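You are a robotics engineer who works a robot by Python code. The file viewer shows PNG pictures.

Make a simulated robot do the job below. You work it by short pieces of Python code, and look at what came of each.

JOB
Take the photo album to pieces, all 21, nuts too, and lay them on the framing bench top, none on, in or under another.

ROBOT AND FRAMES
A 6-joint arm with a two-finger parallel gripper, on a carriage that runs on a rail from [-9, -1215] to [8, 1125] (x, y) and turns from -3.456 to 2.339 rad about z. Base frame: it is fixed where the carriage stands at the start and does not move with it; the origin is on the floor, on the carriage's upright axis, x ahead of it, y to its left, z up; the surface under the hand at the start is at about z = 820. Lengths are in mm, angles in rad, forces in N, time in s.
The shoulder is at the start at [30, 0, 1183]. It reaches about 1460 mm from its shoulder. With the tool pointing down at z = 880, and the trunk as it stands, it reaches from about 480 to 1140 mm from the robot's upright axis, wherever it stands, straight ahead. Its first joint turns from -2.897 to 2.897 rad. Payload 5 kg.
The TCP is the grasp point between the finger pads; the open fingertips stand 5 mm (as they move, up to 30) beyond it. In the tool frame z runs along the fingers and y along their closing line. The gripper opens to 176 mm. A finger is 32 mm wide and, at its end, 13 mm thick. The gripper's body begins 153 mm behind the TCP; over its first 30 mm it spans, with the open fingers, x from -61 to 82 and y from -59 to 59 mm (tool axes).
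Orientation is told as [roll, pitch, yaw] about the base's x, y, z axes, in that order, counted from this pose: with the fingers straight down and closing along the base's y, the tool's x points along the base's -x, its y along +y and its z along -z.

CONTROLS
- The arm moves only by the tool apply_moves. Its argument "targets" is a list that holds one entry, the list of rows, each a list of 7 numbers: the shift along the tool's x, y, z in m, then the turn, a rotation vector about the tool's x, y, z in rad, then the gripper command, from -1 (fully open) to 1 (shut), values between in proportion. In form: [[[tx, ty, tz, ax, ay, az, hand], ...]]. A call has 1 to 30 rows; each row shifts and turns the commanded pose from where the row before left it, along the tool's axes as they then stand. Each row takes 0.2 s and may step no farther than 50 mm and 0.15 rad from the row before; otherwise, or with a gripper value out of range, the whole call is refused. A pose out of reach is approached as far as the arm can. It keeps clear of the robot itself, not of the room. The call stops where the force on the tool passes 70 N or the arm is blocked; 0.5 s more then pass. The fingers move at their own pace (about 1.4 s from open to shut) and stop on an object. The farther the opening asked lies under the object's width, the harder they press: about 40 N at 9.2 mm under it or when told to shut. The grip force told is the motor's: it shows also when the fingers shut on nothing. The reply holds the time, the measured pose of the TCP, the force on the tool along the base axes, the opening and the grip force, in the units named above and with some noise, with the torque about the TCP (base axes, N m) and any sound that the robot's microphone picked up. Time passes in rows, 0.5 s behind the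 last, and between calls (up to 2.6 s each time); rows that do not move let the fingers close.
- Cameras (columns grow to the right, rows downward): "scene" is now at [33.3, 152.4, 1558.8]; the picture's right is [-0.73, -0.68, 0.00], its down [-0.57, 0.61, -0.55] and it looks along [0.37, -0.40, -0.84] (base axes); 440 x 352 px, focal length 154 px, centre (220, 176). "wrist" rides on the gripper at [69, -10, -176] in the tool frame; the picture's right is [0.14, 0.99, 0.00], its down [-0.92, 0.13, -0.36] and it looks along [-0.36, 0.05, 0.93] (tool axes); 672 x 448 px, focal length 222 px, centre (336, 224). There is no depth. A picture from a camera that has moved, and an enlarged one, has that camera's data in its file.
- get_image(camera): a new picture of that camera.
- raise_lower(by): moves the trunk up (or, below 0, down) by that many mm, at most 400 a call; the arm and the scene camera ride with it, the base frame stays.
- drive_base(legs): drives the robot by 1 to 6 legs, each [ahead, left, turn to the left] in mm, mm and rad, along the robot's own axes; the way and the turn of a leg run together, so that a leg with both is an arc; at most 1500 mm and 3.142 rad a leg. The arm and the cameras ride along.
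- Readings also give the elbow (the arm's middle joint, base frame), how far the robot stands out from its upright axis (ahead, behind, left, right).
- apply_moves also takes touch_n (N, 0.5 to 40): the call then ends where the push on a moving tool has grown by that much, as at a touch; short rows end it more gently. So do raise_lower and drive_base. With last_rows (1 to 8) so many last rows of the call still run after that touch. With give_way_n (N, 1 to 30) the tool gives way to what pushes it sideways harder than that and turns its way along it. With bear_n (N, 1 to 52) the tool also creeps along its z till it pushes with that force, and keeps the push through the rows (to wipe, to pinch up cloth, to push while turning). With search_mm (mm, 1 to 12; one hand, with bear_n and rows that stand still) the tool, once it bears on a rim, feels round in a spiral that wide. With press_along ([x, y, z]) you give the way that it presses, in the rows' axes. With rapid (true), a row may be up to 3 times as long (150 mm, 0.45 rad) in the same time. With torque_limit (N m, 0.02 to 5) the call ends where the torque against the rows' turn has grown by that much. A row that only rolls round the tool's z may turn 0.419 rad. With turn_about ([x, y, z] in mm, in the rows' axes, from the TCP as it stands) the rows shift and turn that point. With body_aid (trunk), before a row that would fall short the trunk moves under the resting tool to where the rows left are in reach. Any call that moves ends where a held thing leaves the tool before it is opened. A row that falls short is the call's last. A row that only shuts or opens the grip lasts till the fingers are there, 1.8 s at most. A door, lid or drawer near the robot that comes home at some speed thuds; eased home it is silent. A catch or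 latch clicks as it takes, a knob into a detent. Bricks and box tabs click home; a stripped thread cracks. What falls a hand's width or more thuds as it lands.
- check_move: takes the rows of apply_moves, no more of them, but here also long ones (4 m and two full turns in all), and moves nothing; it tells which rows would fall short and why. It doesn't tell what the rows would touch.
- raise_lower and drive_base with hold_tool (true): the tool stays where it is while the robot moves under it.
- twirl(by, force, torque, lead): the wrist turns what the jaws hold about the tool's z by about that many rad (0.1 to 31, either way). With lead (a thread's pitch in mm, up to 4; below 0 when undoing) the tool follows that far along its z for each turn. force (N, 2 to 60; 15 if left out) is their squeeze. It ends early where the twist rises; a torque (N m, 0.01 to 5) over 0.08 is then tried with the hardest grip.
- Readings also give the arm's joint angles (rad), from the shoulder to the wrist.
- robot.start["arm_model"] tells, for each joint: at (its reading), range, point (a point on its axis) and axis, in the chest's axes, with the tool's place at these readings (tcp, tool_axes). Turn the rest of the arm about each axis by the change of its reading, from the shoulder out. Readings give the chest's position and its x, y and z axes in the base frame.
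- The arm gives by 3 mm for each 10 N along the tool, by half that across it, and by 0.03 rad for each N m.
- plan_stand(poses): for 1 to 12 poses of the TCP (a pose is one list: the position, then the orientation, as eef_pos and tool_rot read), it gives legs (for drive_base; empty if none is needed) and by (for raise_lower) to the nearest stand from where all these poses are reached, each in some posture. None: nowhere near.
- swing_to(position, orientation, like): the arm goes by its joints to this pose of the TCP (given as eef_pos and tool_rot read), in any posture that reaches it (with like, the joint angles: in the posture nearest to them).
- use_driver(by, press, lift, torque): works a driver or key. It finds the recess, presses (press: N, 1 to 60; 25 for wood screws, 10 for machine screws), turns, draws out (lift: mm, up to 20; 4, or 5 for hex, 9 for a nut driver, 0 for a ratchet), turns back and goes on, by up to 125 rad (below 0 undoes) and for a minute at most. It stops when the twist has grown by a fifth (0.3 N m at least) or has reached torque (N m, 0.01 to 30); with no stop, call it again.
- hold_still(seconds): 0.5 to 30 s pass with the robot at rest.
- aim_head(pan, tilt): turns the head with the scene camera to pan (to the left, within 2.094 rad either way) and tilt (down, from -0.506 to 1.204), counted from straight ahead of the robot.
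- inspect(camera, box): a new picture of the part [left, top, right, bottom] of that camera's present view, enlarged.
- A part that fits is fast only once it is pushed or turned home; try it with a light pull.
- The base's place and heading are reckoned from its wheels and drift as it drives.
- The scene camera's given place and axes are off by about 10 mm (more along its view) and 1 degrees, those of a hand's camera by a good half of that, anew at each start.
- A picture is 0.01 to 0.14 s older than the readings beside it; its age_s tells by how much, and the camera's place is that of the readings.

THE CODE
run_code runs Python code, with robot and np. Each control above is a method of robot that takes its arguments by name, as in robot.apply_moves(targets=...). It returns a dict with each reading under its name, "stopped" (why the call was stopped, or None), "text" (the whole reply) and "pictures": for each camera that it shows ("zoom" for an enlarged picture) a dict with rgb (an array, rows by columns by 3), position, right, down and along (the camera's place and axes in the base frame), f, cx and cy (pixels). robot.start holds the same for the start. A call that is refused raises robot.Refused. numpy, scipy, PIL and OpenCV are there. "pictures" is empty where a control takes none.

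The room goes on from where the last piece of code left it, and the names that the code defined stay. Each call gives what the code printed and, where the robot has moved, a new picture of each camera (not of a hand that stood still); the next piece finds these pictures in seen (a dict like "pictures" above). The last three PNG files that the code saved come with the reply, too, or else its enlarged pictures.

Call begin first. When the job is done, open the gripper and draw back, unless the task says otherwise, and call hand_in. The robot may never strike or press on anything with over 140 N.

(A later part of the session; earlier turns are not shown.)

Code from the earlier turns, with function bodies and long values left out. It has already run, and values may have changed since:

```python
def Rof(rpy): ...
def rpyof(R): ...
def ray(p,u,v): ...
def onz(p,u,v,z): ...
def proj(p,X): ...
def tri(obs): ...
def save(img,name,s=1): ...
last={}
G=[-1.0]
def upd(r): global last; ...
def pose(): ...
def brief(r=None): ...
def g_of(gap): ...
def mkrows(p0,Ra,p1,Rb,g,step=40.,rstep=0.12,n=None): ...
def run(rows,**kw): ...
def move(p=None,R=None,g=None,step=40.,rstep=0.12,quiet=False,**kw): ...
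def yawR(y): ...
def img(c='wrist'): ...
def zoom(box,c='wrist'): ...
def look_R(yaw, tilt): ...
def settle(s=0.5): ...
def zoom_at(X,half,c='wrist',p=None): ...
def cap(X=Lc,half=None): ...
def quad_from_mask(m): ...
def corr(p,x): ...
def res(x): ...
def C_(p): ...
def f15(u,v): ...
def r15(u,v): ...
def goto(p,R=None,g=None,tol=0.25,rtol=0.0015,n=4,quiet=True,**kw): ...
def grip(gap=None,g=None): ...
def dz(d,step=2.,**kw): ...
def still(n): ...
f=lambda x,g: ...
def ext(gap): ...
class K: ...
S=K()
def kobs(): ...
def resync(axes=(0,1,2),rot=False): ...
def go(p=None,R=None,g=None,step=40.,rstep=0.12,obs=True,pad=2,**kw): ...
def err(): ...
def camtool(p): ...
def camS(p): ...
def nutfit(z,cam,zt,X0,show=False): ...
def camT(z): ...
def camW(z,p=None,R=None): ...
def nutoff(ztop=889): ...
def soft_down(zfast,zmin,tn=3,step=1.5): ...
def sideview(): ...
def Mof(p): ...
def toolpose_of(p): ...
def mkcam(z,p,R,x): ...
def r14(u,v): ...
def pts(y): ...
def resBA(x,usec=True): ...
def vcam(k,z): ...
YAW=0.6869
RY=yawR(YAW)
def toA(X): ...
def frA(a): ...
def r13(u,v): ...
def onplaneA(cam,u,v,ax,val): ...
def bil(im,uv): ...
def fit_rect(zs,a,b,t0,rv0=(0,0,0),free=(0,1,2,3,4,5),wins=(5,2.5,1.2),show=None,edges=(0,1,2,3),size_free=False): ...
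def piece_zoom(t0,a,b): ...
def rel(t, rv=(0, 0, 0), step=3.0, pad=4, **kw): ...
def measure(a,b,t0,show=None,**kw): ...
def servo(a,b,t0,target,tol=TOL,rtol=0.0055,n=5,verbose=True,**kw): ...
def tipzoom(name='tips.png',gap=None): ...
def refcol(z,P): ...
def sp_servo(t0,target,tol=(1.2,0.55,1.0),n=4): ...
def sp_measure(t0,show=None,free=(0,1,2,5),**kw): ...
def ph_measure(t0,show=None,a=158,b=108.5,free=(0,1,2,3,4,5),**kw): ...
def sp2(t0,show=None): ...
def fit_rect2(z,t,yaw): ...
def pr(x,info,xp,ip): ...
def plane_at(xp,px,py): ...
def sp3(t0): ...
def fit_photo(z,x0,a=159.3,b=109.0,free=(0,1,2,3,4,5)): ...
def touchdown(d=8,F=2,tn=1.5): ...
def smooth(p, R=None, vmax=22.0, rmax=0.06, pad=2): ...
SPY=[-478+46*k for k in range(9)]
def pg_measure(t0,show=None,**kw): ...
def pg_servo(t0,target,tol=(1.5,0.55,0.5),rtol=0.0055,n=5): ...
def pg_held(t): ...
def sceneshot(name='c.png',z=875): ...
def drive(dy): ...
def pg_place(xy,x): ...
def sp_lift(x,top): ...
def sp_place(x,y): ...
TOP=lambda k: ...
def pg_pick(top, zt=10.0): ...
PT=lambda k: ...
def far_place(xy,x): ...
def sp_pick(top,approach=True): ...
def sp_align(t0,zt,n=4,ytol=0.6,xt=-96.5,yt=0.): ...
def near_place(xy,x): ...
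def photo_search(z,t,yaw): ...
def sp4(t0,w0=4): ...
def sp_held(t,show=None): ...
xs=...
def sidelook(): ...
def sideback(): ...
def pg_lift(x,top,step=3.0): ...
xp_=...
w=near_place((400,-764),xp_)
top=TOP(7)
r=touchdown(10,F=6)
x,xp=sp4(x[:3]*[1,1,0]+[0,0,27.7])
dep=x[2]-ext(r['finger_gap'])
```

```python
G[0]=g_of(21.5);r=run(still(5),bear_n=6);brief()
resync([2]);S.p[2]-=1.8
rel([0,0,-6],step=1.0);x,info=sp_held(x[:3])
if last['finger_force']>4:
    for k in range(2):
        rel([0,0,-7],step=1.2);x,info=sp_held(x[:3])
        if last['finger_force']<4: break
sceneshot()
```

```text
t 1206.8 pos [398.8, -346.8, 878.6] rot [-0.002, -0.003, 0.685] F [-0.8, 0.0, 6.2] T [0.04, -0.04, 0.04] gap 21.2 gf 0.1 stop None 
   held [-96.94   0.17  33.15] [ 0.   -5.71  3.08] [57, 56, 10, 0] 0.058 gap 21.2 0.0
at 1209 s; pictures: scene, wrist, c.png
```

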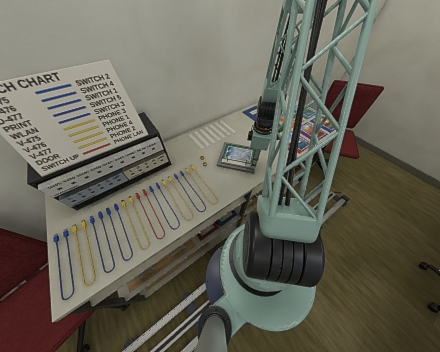

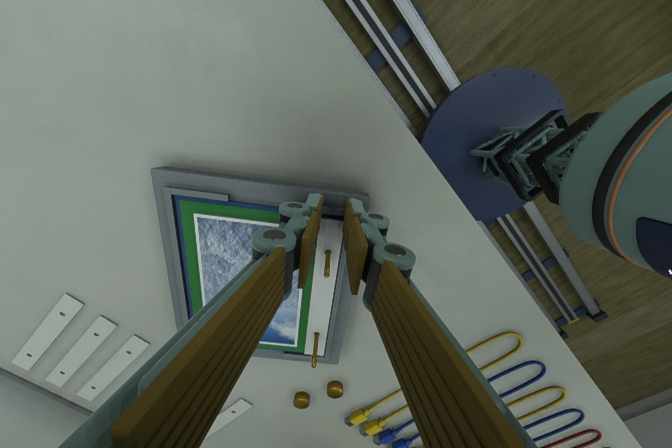

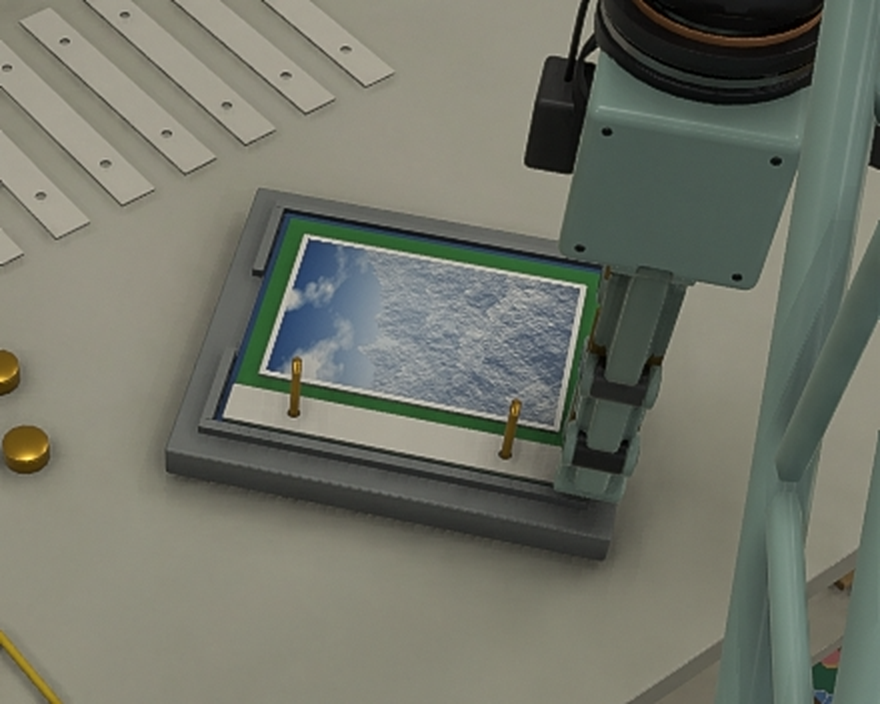

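```python
resync()
go([S.p[0],S.p[1],935],step=15)
go(frA([0,-7,935]),RY,g=g_of(118));go(frA([0,-7,TOP(7)+36]),pad=4)
def ph2(t0,show=None,search=True):
    t0=np.array(t0,float);z=piece_zoom(t0,162,112);best=None
    for dx,dy,dzz in [(0,0,0),(1.6,0,0),(-1.6,0,0),(0,1.5,0),(0,-1.5,0),(1.6,1.5,0),(-1.6,1.5,0),(1.6,-1.5,0),(-1.6,-1.5,0),(0,0,2),(0,0,-2)]:
        fit_rect.ref=np.array([132,140,136.])
        try: xp,ip=fit_rect([z],158.0,108.9,t0+[dx,dy,dzz],free=(0,1,2,3,4,5,6),wins=(1.2,1.0,0.8),show=show)
        except Exception as e: continue
        sc=sum(ip['n'])+min(ip['n'])
        if best is None or sc>best[0]: best=(sc,xp,ip)
        if min(ip['n'])>=40 and abs(xp[6]-158)<1.5: break
    _,xp,ip=best
    print('   ph',xp[:3],xp[3:6]*1000,round(xp[6],2),ip['n'],ip['sd'],'gap',last['finger_gap'],last['finger_force'],last['force'])
    return xp,ip
xp,ip=ph2([0,0,36],show='a.png');print(ext(109),ext(112.5))
```

```text
ph [ 0.08  0.38 36.14] [-1.77  1.68  6.04] 159.14 [60, 60, 60, 60] 0.035 gap 117.2 0.0 [0.1, -0.2, -0.1]
25.338559000253667 24.719684342486858
at 1213 s; pictures: scene, wrist, a.png
```

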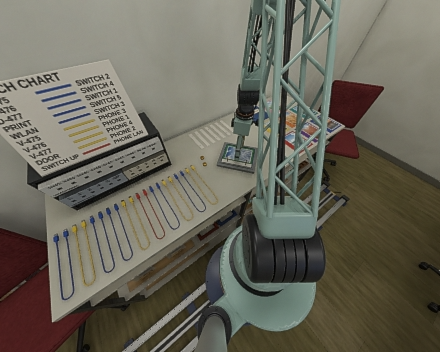

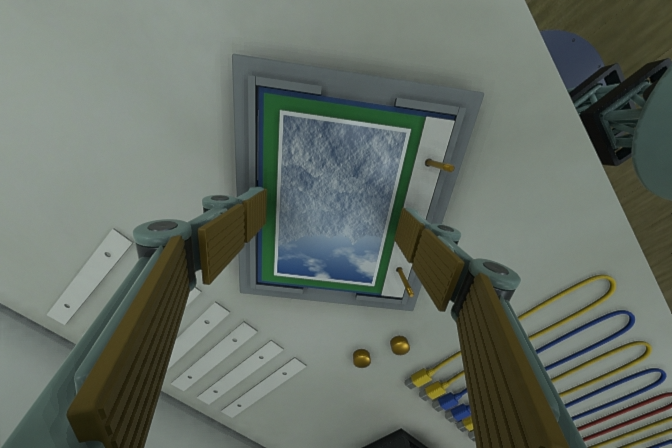

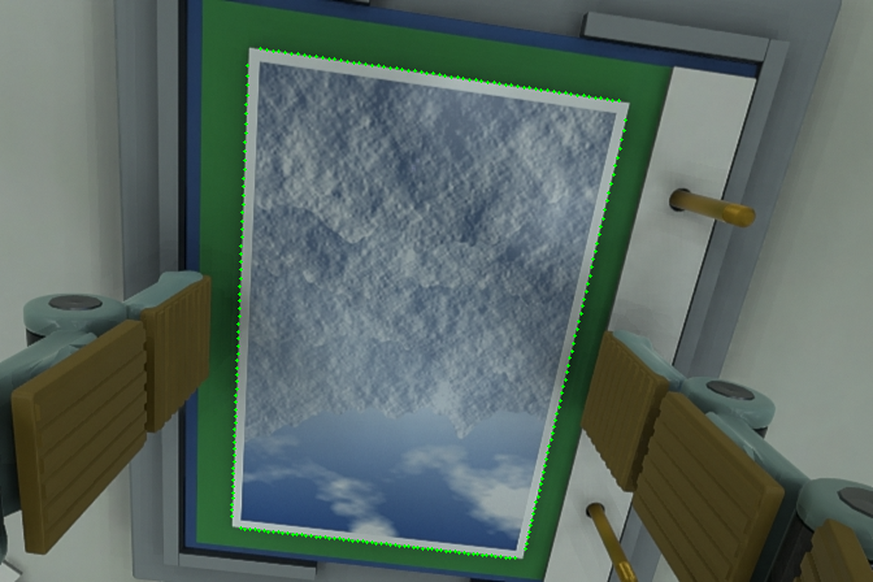

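```python
zz=piece_zoom(np.array([0,0,36.]),162,112);c=camT(zz)
for uv in [(370,2),(583,18),(316,563),(471,578)]: print(onz(c,uv[0]/1.3,uv[1]/1.3,38)+[0,-7,0])
go(S.p+[0,0,50])
RQ=yawR(YAW-np.pi/2)
go(frA([0,5,930]),RQ,g=g_of(167));go(frA([0,5,TOP(7)+26]),pad=4)
def ph3(t0,show=None):
    t0=np.array(t0,float);z=piece_zoom(t0,112,162);best=None
    for dx,dy,dzz in [(0,0,0),(1.6,0,0),(-1.6,0,0),(0,1.5,0),(0,-1.5,0),(1.6,1.5,0),(-1.6,1.5,0),(1.6,-1.5,0),(-1.6,-1.5,0),(0,0,2),(0,0,-2),(3,0,0),(-3,0,0),(0,3,0),(0,-3,0)]:
        fit_rect.ref=np.array([132,140,136.])
        try: xp,ip=fit_rect([z],109.0,159.14,t0+[dx,dy,dzz],free=(0,1,2,3,4,5,6),wins=(1.2,1.0,0.8),show=show)
        except Exception as e: continue
        sc=sum(ip['n'])+min(ip['n'])
        if best is None or sc>best[0]: best=(sc,xp,ip)
        if min(ip['n'])>=40 and abs(xp[6]-109.3)<1.5: break
    _,xp,ip=best
    print('   ph',xp[:3],xp[3:6]*1000,round(xp[6],2),ip['n'],ip['sd'],'gap',last['finger_gap'],last['finger_force'],last['force'])
    if min(ip['n'])<25: raise RuntimeError('bad photo fit')
    return xp
xp=ph3([-12,0,26],show='a.png');print(ext(159.3),ext(163))
```

```text
[ 95.16 -29.6   38.  ]
[99.37 29.27 38.  ]
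[-92.58 -28.78  38.  ]
[-91.31  30.61  38.  ]
   ph [-11.72   0.66  27.7 ] [ 0.48 -1.19  0.73] 108.99 [60, 60, 60, 60] 0.024 gap 166.5 0.0 [0.5, -0.7, 0.1]
12.057653193018268 10.637583218736609
at 1219 s; pictures: scene, wrist, a.png
```

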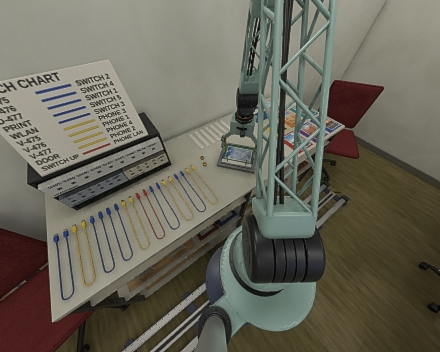

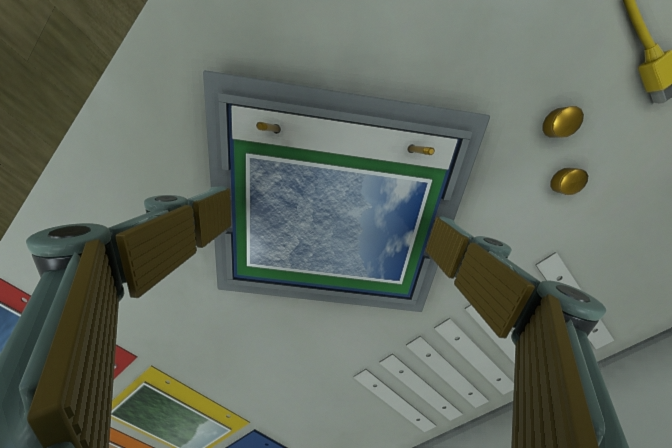

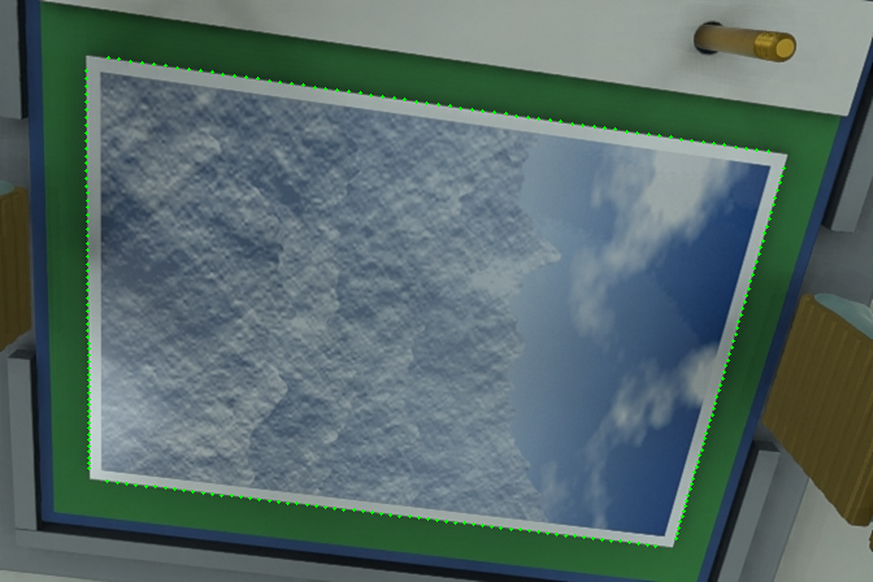

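```python
grip(163)
for i in range(4):
    e=xp[:3]-[-12,0,13.5]
    if np.all(abs(e)<[1.5,0.55,1.2]): break
    ee=np.where(abs(e)>0.5,e,0);rel(ee);xp=ph3(xp[:3]-ee)
r=touchdown(9,F=5);brief()
xp=ph3(xp[:3]*[1,1,0]+[0,0,8.6]);print('depth',xp[2]-ext(r['finger_gap']))
if xp[2]-ext(r['finger_gap'])<-1.6:
    G[0]=g_of(156.3);r=run(still(6),bear_n=6);brief()
    xp=ph3(xp[:3]*[1,1,0]+[0,0,9.8]);print('depth',xp[2]-ext(r['finger_gap']))
    resync([2]);S.p[2]-=1.8
    rel([0,0,-7],step=1.2);xp=ph3(xp[:3])
sceneshot()
```

```text
ph [-12.21  -0.25  13.08] [ 0.35 -0.97  0.57] 109.01 [60, 60, 60, 60] 0.026 gap 162.6 0.0 [-1.1, -0.9, -0.4]
t 1225.0 pos [514.5, -335.2, 857.7] rot [0.0, 0.0, -0.883] F [0.3, 1.0, 3.7] T [0.04, -0.01, -0.02] gap 162.6 gf 0.5 stop None 
   ph [-12.08  -0.22   9.12] [-0.36 -0.47  0.61] 109.02 [60, 60, 60, 60] 0.028 gap 162.6 0.5 [0.3, 1.0, 3.7]
depth -1.6794633518580842
t 1226.5 pos [514.8, -335.0, 858.6] rot [0.001, 0.0, -0.883] F [-0.3, 0.6, 6.1] T [-0.01, 0.03, 0.0] gap 158.0 gf 5.1 stop None 
   ph [-12.03  -0.26  10.89] [-0.56 -0.14  0.32] 108.99 [60, 60, 60, 60] 0.035 gap 158.0 5.1 [-0.3, 0.6, 6.1]
depth -1.6467672250251209
   ph [-12.03  -0.26  11.1 ] [-0.84 -0.95  0.03] 109.0 [60, 60, 60, 60] 0.044 gap 158.0 4.7 [1.3, -0.1, -0.6]
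at 1229 s; pictures: scene, wrist, c.png
```

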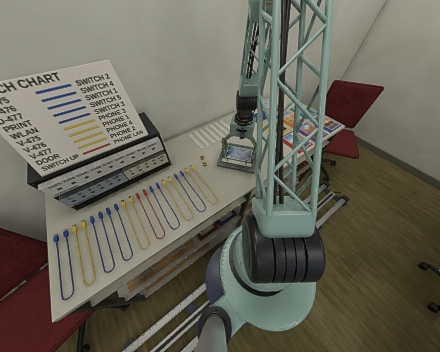

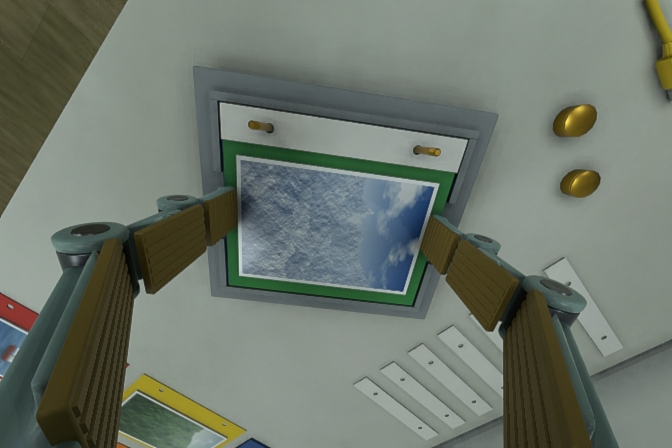

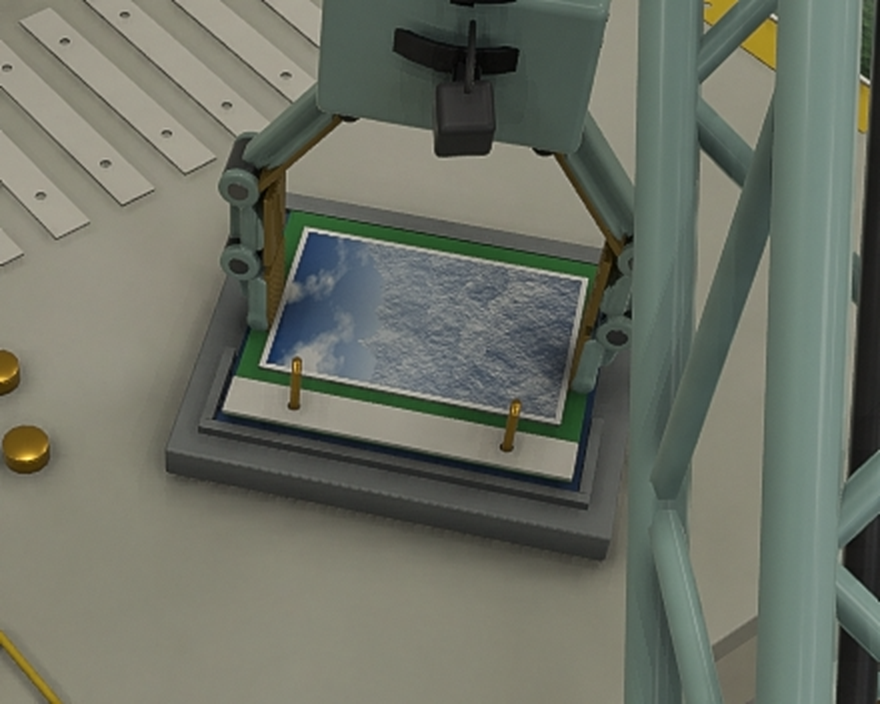

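```python
for k in range(3):
    rel([0,0,-5],step=1.7,pad=2);xp=ph3(xp[:3])
    if xp[2]>11.5 or last['finger_force']<3: break
settle(4);xp=ph3(xp[:3])
sceneshot()
```

```text
ph [-12.04  -0.24  11.08] [-0.8  -1.15  0.03] 108.99 [60, 60, 60, 60] 0.048 gap 158.0 4.4 [-0.2, 0.2, -0.4]
   ph [-12.04  -0.25  11.09] [-0.89 -0.88 -0.04] 109.0 [60, 60, 60, 60] 0.044 gap 158.0 4.5 [-0.6, -0.3, 0.1]
   ph [-12.04  -0.25  11.09] [-0.86 -0.92  0.01] 109.01 [60, 60, 60, 60] 0.045 gap 158.0 4.4 [0.6, -0.1, -0.8]
   ph [-12.04  -0.24  11.09] [-0.92 -0.82 -0.08] 109.01 [60, 60, 60, 60] 0.046 gap 158.0 4.9 [-0.3, 0.3, -0.9]
at 1236 s; pictures: scene, wrist, c.png
```

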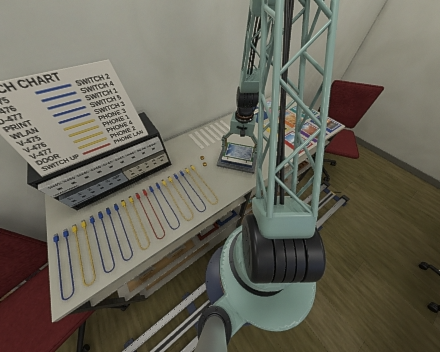

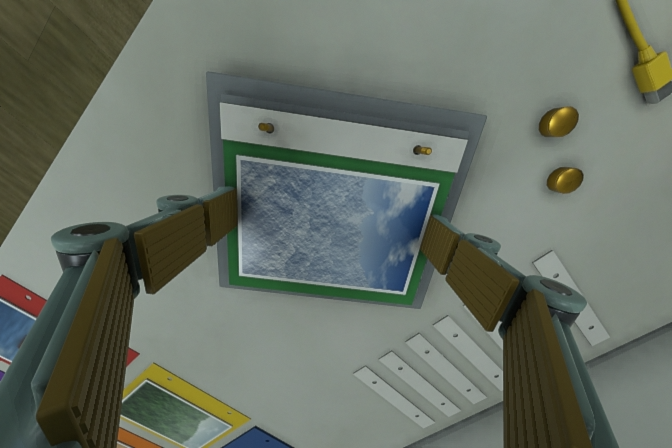

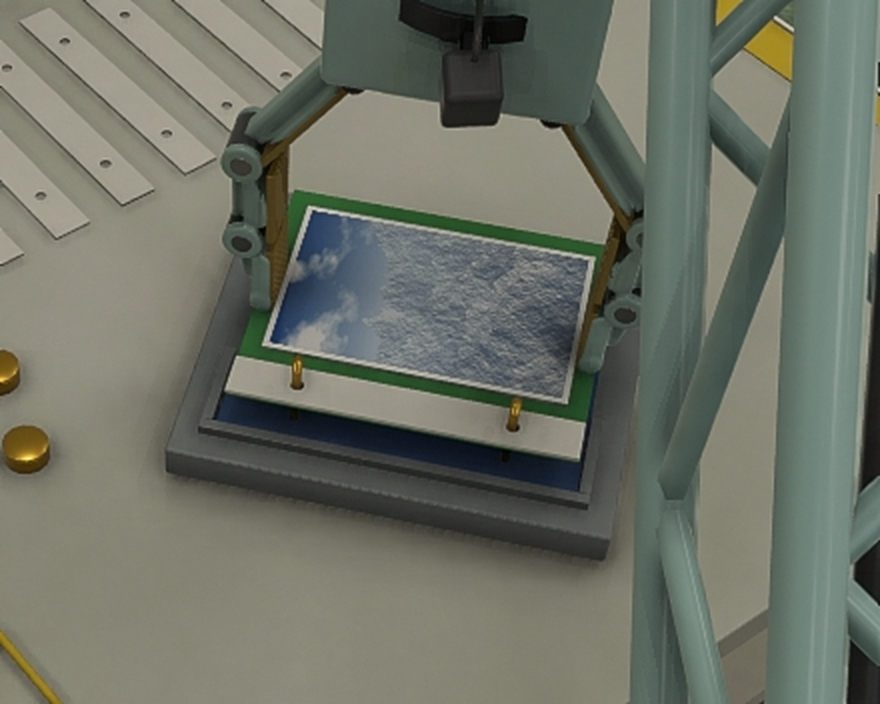

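```python
for k in range(6):
    rel([0,0,-6],step=1.7,pad=2);xp=ph3(xp[:3])
    if xp[2]>11.6 or last['finger_force']<3: raise RuntimeError('slip')
brief();sceneshot()
resync()
smooth(S.p+[0,0,8],vmax=5)
smooth([640,-480,922],yawR(-1.15),vmax=14,rmax=0.04);xp=ph3(xp[:3])
smooth([802,-598,880],yawR(-np.pi/2),vmax=14,rmax=0.04);xp=ph3(xp[:3])
smooth([802,-598,848],vmax=8);xp=ph3(xp[:3]);print(err())
```

```text
ph [-12.04  -0.24  11.1 ] [-0.97 -0.78 -0.09] 109.02 [60, 60, 60, 60] 0.045 gap 158.0 4.7 [0.2, 0.2, -0.3]
   ph [-12.04  -0.25  11.1 ] [-0.89 -0.78 -0.07] 109.02 [60, 60, 60, 60] 0.045 gap 158.0 4.4 [0.5, 0.8, -0.3]
   ph [-12.04  -0.24  11.1 ] [-0.95 -0.76 -0.08] 109.02 [60, 60, 60, 60] 0.045 gap 158.0 4.7 [-0.2, -0.5, -0.9]
   ph [-12.04  -0.24  11.1 ] [-1.02 -0.8  -0.14] 109.01 [60, 60, 60, 60] 0.047 gap 158.0 4.5 [-0.4, -0.3, -0.7]
   ph [-12.04  -0.24  11.1 ] [-1.07 -0.71 -0.17] 109.02 [60, 60, 60, 60] 0.047 gap 158.0 4.9 [0.7, 0.5, -0.6]
   ph [-12.04  -0.24  11.1 ] [-0.99 -0.63 -0.1 ] 109.02 [60, 60, 60, 60] 0.045 gap 158.0 5.0 [0.5, -0.8, -0.2]
t 1243.7 pos [516.5, -335.6, 916.3] rot [0.0, 0.001, -0.886] F [0.5, -0.8, -0.2] T [-0.02, 0.0, -0.02] gap 158.0 gf 5.0 stop None 
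   ph [-12.03  -0.27  11.1 ] [-0.44 -0.6   0.08] 109.02 [60, 60, 60, 60] 0.043 gap 158.0 4.8 [0.7, 0.3, -0.5]
   ph [-12.02  -0.28  11.08] [-0.62 -1.   -0.02] 108.97 [60, 60, 60, 60] 0.048 gap 158.0 4.1 [-0.5, -0.4, -1.0]
   ph [-12.02  -0.29  11.09] [-0.42 -1.14 -0.02] 108.97 [60, 60, 60, 60] 0.047 gap 158.0 4.9 [0.5, 0.5, -0.9]
(array([ 0.4 ,  0.15, -0.6 ]), array([-0.38, -0.39,  1.08]))
at 1256 s; pictures: scene, wrist, c.png
```

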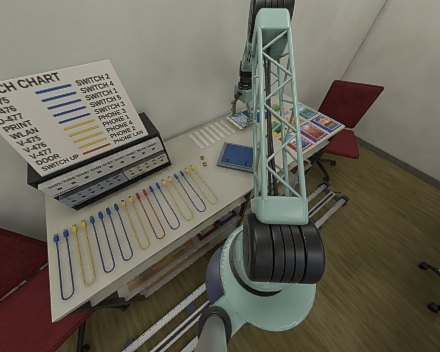

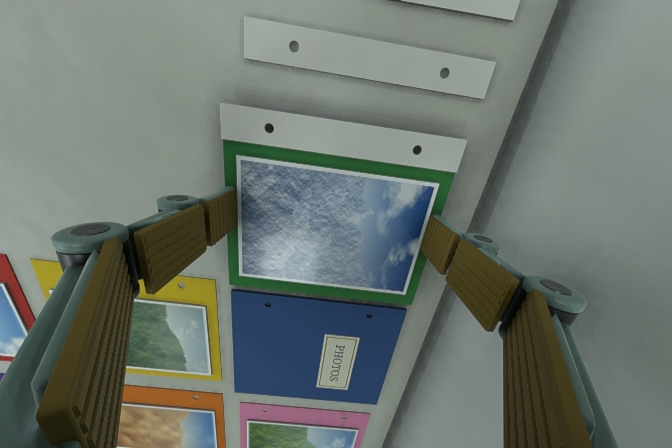

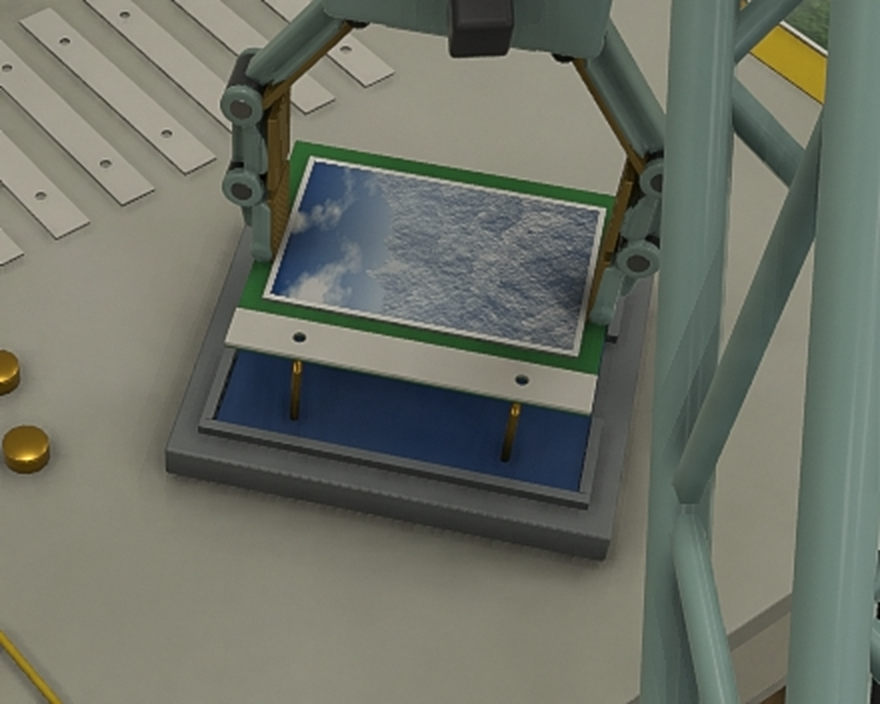

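```python
w=camW(seen['wrist']);print(onz(w,232,290,823),onz(w,406,308,823),onz(w,243,58,822),onz(w,486,99,822))
r=go([S.p[0],S.p[1],826],step=1.0,touch_n=2);brief()
grip(164);xp=ph3(xp[:3])
PG=pose()[0]+pose()[1]@xp[:3];print(PG)
go(S.p+[0,0,10],step=5);go(S.p+[0,0,60])
go([760,-560,915],yawR(-0.8),g=g_of(33))
top=819.4+3.9
go([PG[0]-96,PG[1]+76.2,905],yawR(0));go([PG[0]-96,PG[1]+76.2,top+42],pad=4)
x,xp,ok=sp_align([-96.5,0,42],32.5,n=2,xt=-95.7)
save(zoom([278,170,390,245])['rgb'],'b.png',1.5)
```

```text
[ 710.37 -692.52  823.  ] [ 893.48 -690.15  823.  ] [ 723.33 -490.    822.  ] [ 903.55 -490.44  822.  ]
t 1259.3 pos [801.5, -597.1, 833.8] rot [0.0, -0.001, -1.568] F [-1.0, -0.1, 0.8] T [-0.01, 0.05, 0.02] gap 158.0 gf 4.4 stop stopped in row 16: the force on the tool changed by as much as was asked; the commanded pose now lies on the row's line, as far along as the tool got 
   ph [-12.    -0.26  11.05] [-0.64 -1.35 -0.06] 108.95 [60, 60, 60, 60] 0.025 gap 163.6 0.0 [0.4, -1.1, 0.9]
[ 801.28 -609.12  822.76]
   sp [-96.62  -1.99  42.35] 6.3 [60, 60, 12, 0] 0.036 | ph [-97.64 -78.33  42.35] 7.9 [43, 39, 43, 30] 0.058
   sp [-96.25  -0.32  32.71] -2.5 [60, 60, 12, 0] 0.031 | ph [-96.64 -76.66  32.71] -0.9 [48, 40, 42, 31] 0.055
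at 1269 s; pictures: scene, wrist, b.png
```

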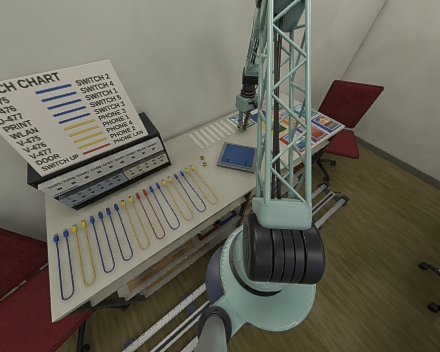

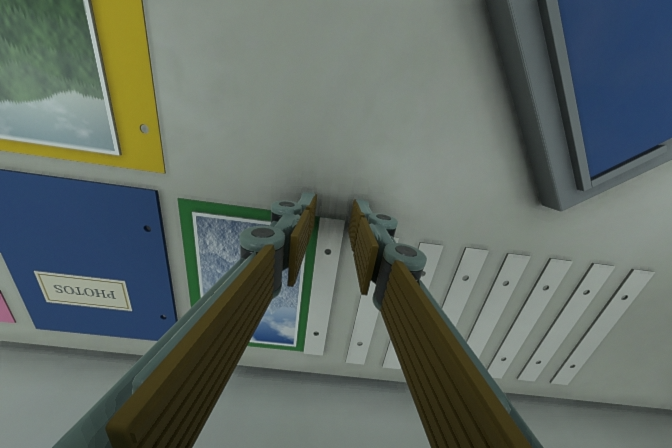

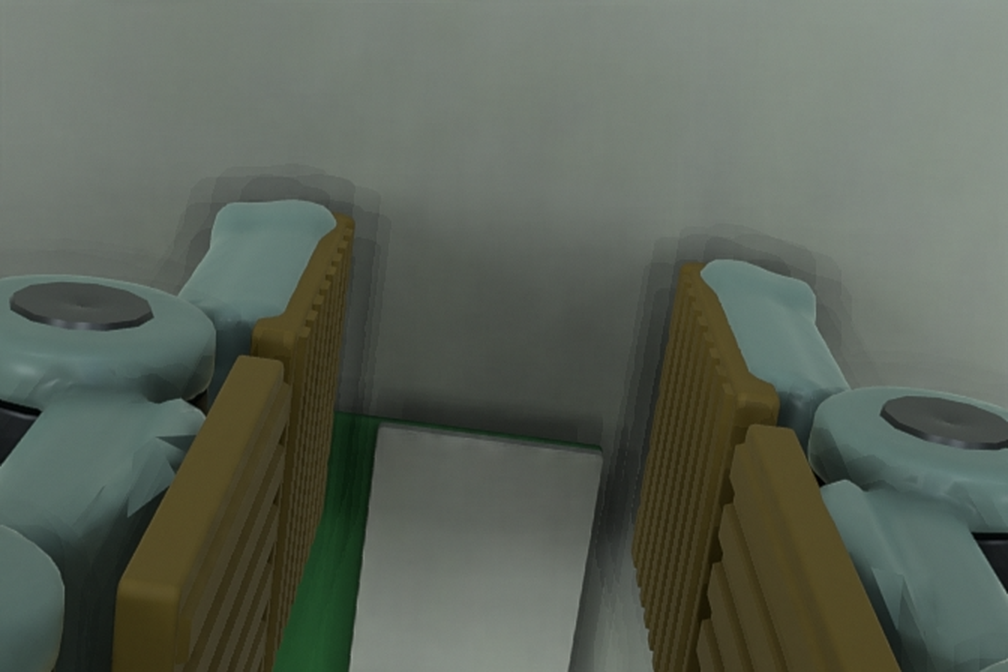

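```python
xs=sp_pick(top,approach=False)
if xs is not None:
    rel([0,0,-10],step=2);xs,info=sp_held(xs[:3])
    resync()
    smooth([716,S.p[1],885],vmax=10)
    smooth([716,SPY[7],885],yawR(0),vmax=22)
    smooth([716,SPY[7],859],pad=3);print(err(),last['finger_gap'],last['finger_force'])
    if last['finger_force']<4: raise RuntimeError('strip lost')
    r=go([S.p[0],S.p[1],842],step=1.0,touch_n=2);brief()
    grip(30);go(S.p+[0,0,10],step=5);go(S.p+[0,0,90]);save(img()['rgb'],'a.png')
    go([640,-250,960],yawR(0.3),g=-1);go(frA([0,20,950]),RY);go(frA([0,40,915]),pad=4)
    w=img();z=zoom_at(frA([-55,69,845]),56,p=w);save(z['rgb'],'b.png',1.5)
    sceneshot(z=850)
```

```text
sp [-95.76   0.09  32.93] -2.5 [60, 60, 12, 0] 0.046 | ph [-96.15 -76.3   32.93] -0.8 [39, 41, 45, 28] 0.055
   sp [-95.77   0.07  31.38] -2.6 [60, 60, 12, 0] 0.035 | ph [-96.18 -76.27  31.38] -0.9 [39, 41, 43, 28] 0.046
   sp [-95.96   0.5   28.13] -2.4 [60, 60, 12, 0] 0.043 | ph [-96.24 -75.87  28.13] -1.3 [40, 41, 44, 29] 0.062
   depth -1.44 read z 26.600000000000023
t 1276.1 pos [706.3, -535.5, 849.9] rot [0.0, -0.003, 0.005] F [-0.1, 1.7, 7.8] T [-0.01, -0.05, 0.0] gap 23.8 gf 8.9 stop None 
   held [-95.52   0.22  27.17] [ 0.   -2.72  7.04] [60, 60, 12, 0] 0.061 gap 23.8 8.4
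   held [-95.47   0.19  27.03] [ 0.   -4.58  6.99] [60, 60, 12, 0] 0.069 gap 23.8 8.9
(array([ 0.05, -0.1 , -0.2 ]), array([ 3.24, -1.22, -1.21])) 23.8 8.6
t 1291.3 pos [716.4, -156.5, 848.2] rot [0.008, -0.003, -0.003] F [1.4, -0.2, 0.4] T [-0.04, 0.03, 0.03] gap 23.8 gf 9.1 stop stopped in row 13: the force on the tool changed by as much as was asked; the commanded pose now lies on the row's line, as far along as the tool got
at 1299 s; pictures: scene, wrist, a.png, b.png, c.png
```

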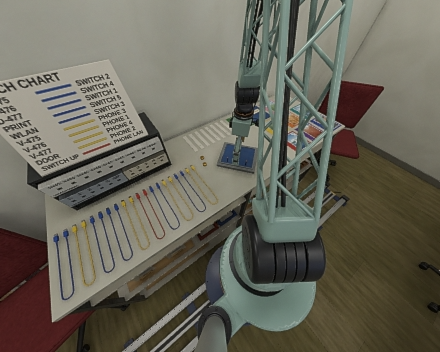

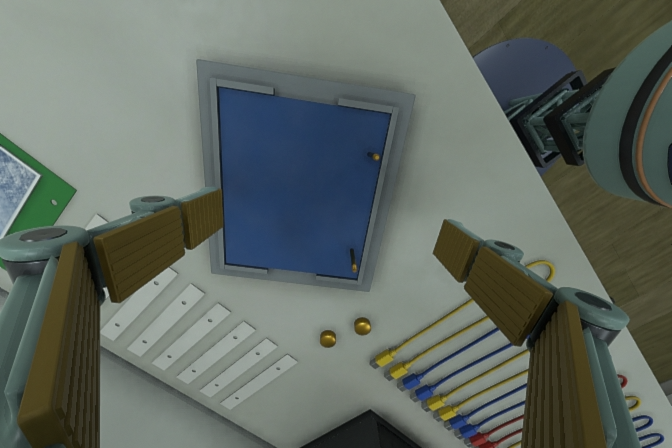

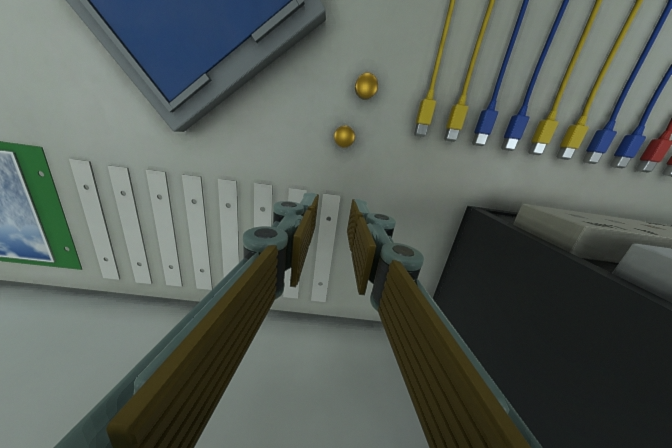

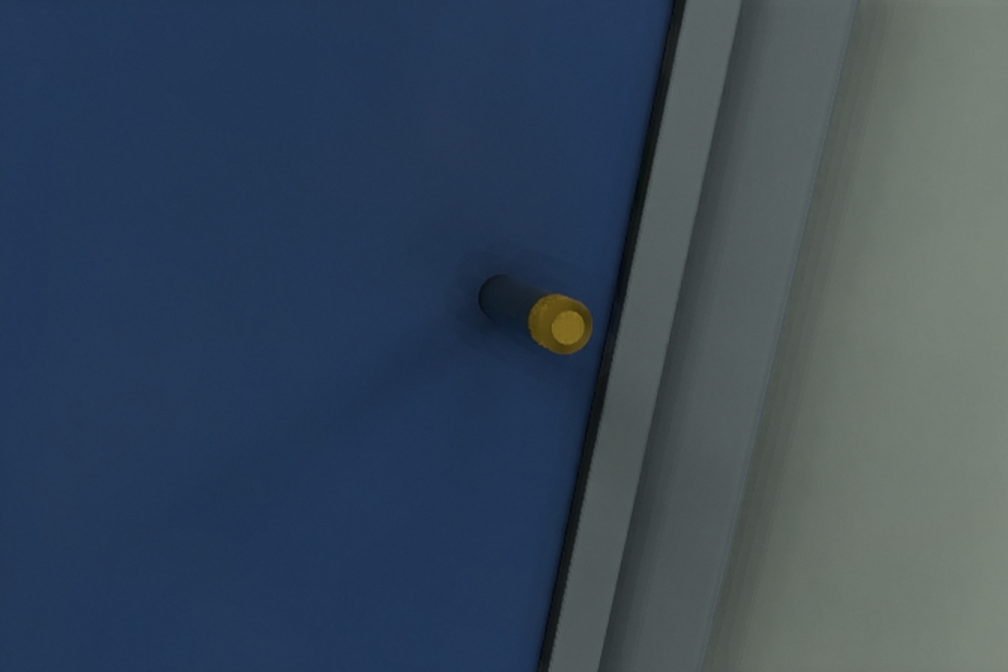

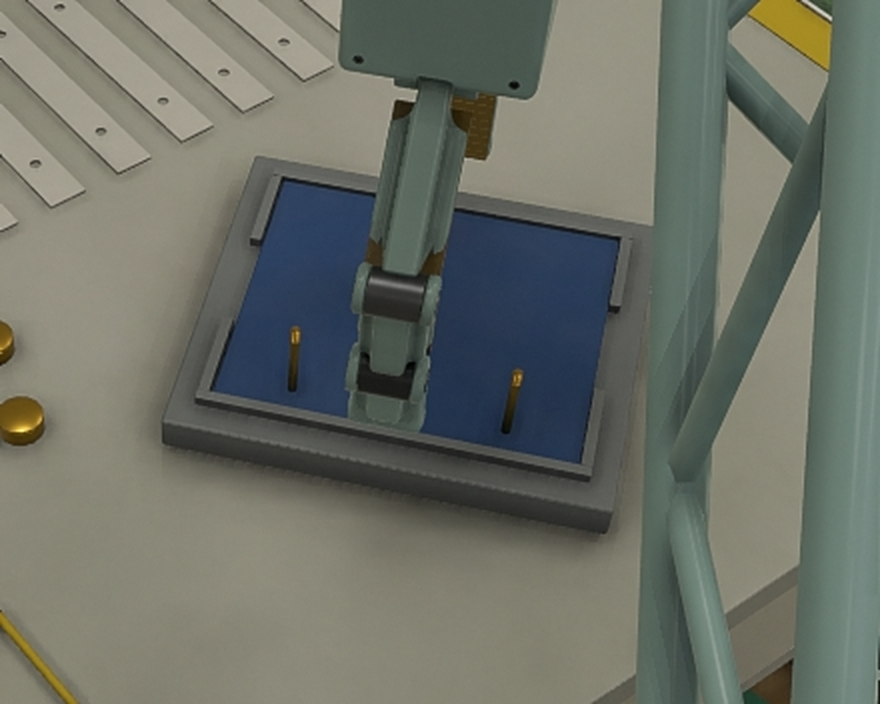

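```python
go(frA([0,69,945]),RQ,g=g_of(132));go(frA([0,69,925]),pad=4)
def post_tops(zt):
    out=[]
    for sy in (-1,1):
        c=camT({'f':222.3,'cx':336,'cy':224});u,v=proj(c,np.array([0,55*sy,zt]))
        z=zoom([u-56,v-37,u+56,v+38]);out.append(z)
    return out
zs_=post_tops(34);save(np.hstack([z['rgb'] for z in zs_]),'a.png');brief()
```

```text
t 1303.0 pos [474.7, -285.5, 925.5] rot [-0.004, -0.005, -0.885] F [-0.2, 0.6, 0.4] T [0.0, -0.01, 0.0] gap 132.4 gf 0.0 stop None
at 1303 s; pictures: scene, wrist, a.png
```

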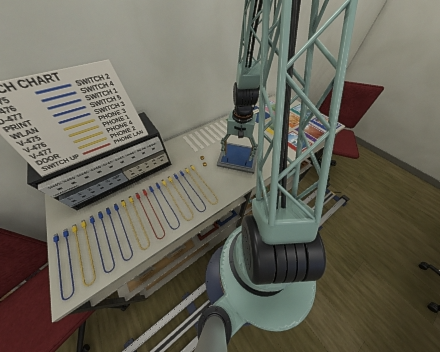

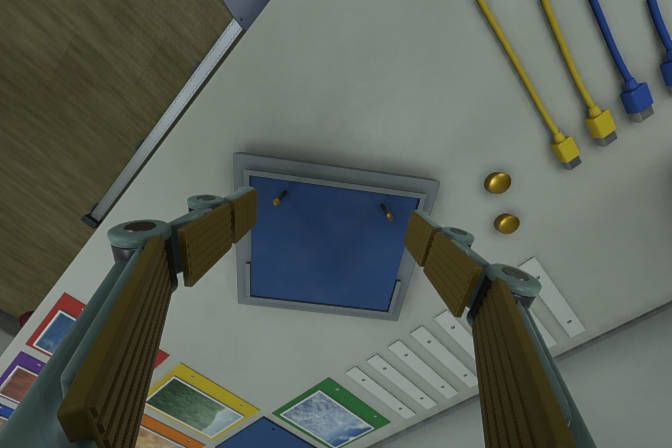

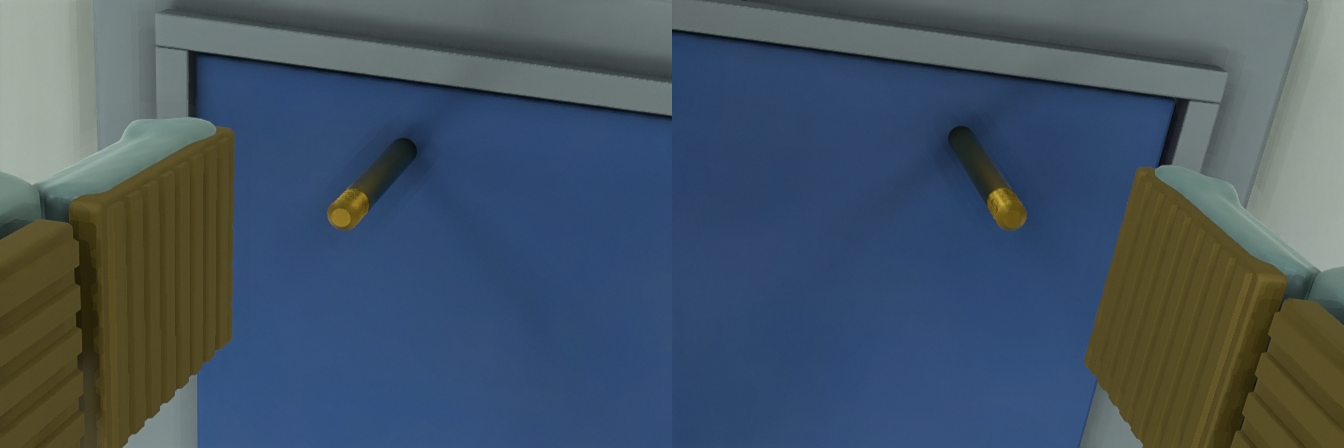

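```python
A=[onz(camT(zs_[0]),341,217,34),onz(camT(zs_[1]),1013-672,217,34)];B=[onz(camT(zs_[0]),404,150,81),onz(camT(zs_[1]),961-672,139,81)]
print(A,B)
m=(B[0]+B[1])/2;d=B[1]-B[0];print(m,np.linalg.norm(d),d[0]/d[1])
rel([m[0],m[1],0]);grip(124)
r=rel([0,0,39],step=3,touch_n=3);settle();brief()
if not r['stopped']:
    grip(108);settle();brief()
    r=rel([0,0,-8],step=1,touch_n=5);settle(1.5);brief();print(last['mean force'])
sceneshot(z=850)
```

```text
[array([  0.96, -55.06,  34.  ]), array([ 1.27, 54.6 , 34.  ])] [array([  0.58, -55.32,  81.  ]), array([ 0.44, 55.56, 81.  ])]
[ 0.51  0.12 81.  ] 110.87811380473701 -0.0012565700981650183
t 1308.8 pos [473.8, -286.2, 883.6] rot [-0.004, -0.005, -0.885] F [0.3, 0.4, 0.1] T [-0.03, 0.02, 0.01] gap 124.4 gf 0.1 stop None 
t 1310.3 pos [473.8, -286.0, 883.5] rot [-0.003, -0.008, -0.887] F [1.0, 0.7, 3.2] T [0.15, -0.29, 0.1] gap 114.9 gf 23.7 stop None 
t 1313.7 pos [475.0, -286.3, 891.5] rot [-0.003, -0.003, -0.883] F [-0.1, 0.5, -0.9] T [-0.05, -0.02, 0.07] gap 114.9 gf 23.3 stop None 
[0.84, 0.45, -0.35]
at 1314 s; pictures: scene, wrist, c.png
```

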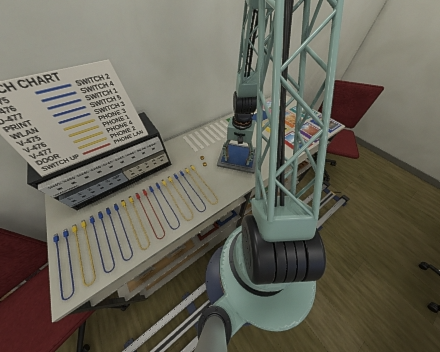

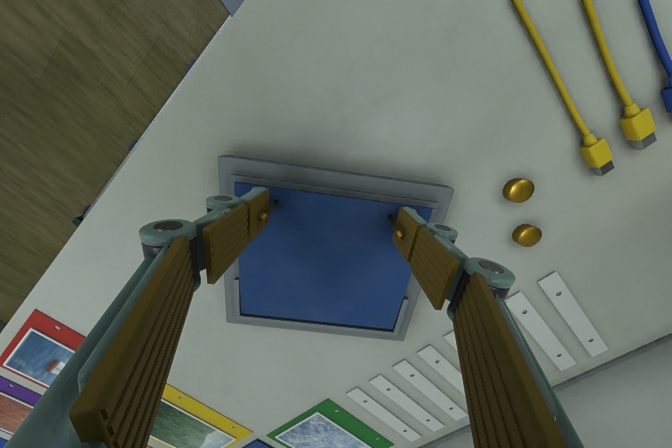

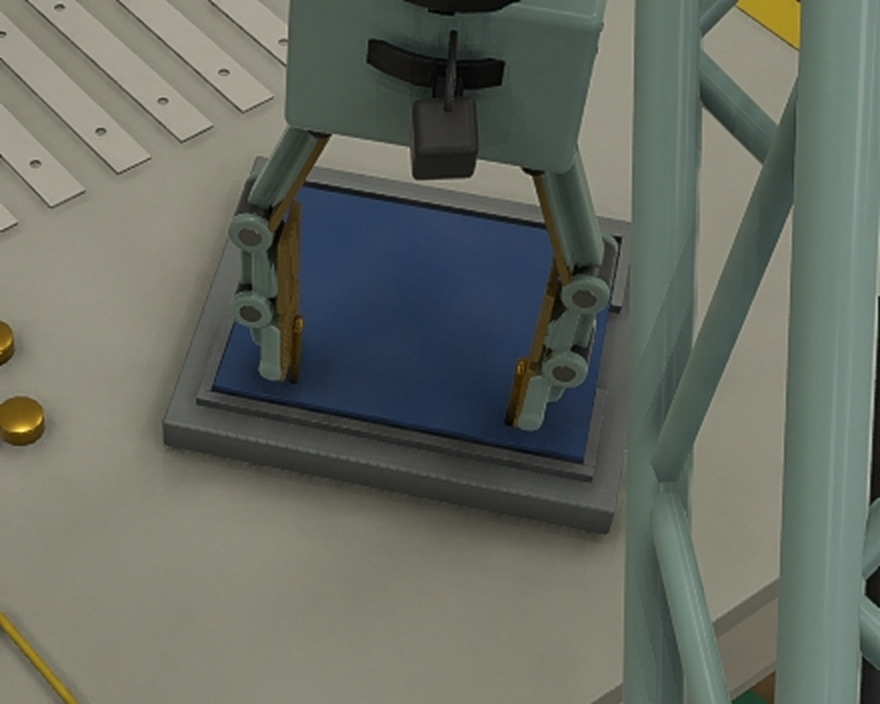

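```python
z=zoom([210,140,470,345]);save(z['rgb'],'a.png',1.5)
r=rel([0,0,10],step=1,touch_n=3);settle();brief()
grip(126);rel([0,0,-40],step=8)
zs_=post_tops(34);save(np.hstack([z['rgb'] for z in zs_]),'b.png');brief()
sceneshot(z=850)
```

```text
t 1315.6 pos [474.5, -285.9, 891.0] rot [-0.003, -0.003, -0.883] F [0.5, 0.3, 0.0] T [-0.03, -0.1, -0.04] gap 114.9 gf 23.7 stop None 
t 1318.6 pos [473.6, -286.3, 930.6] rot [-0.003, -0.003, -0.883] F [1.4, -0.1, -0.1] T [0.0, 0.07, -0.02] gap 125.9 gf 0.1 stop None
at 1319 s; pictures: scene, wrist, a.png, b.png, c.png
```

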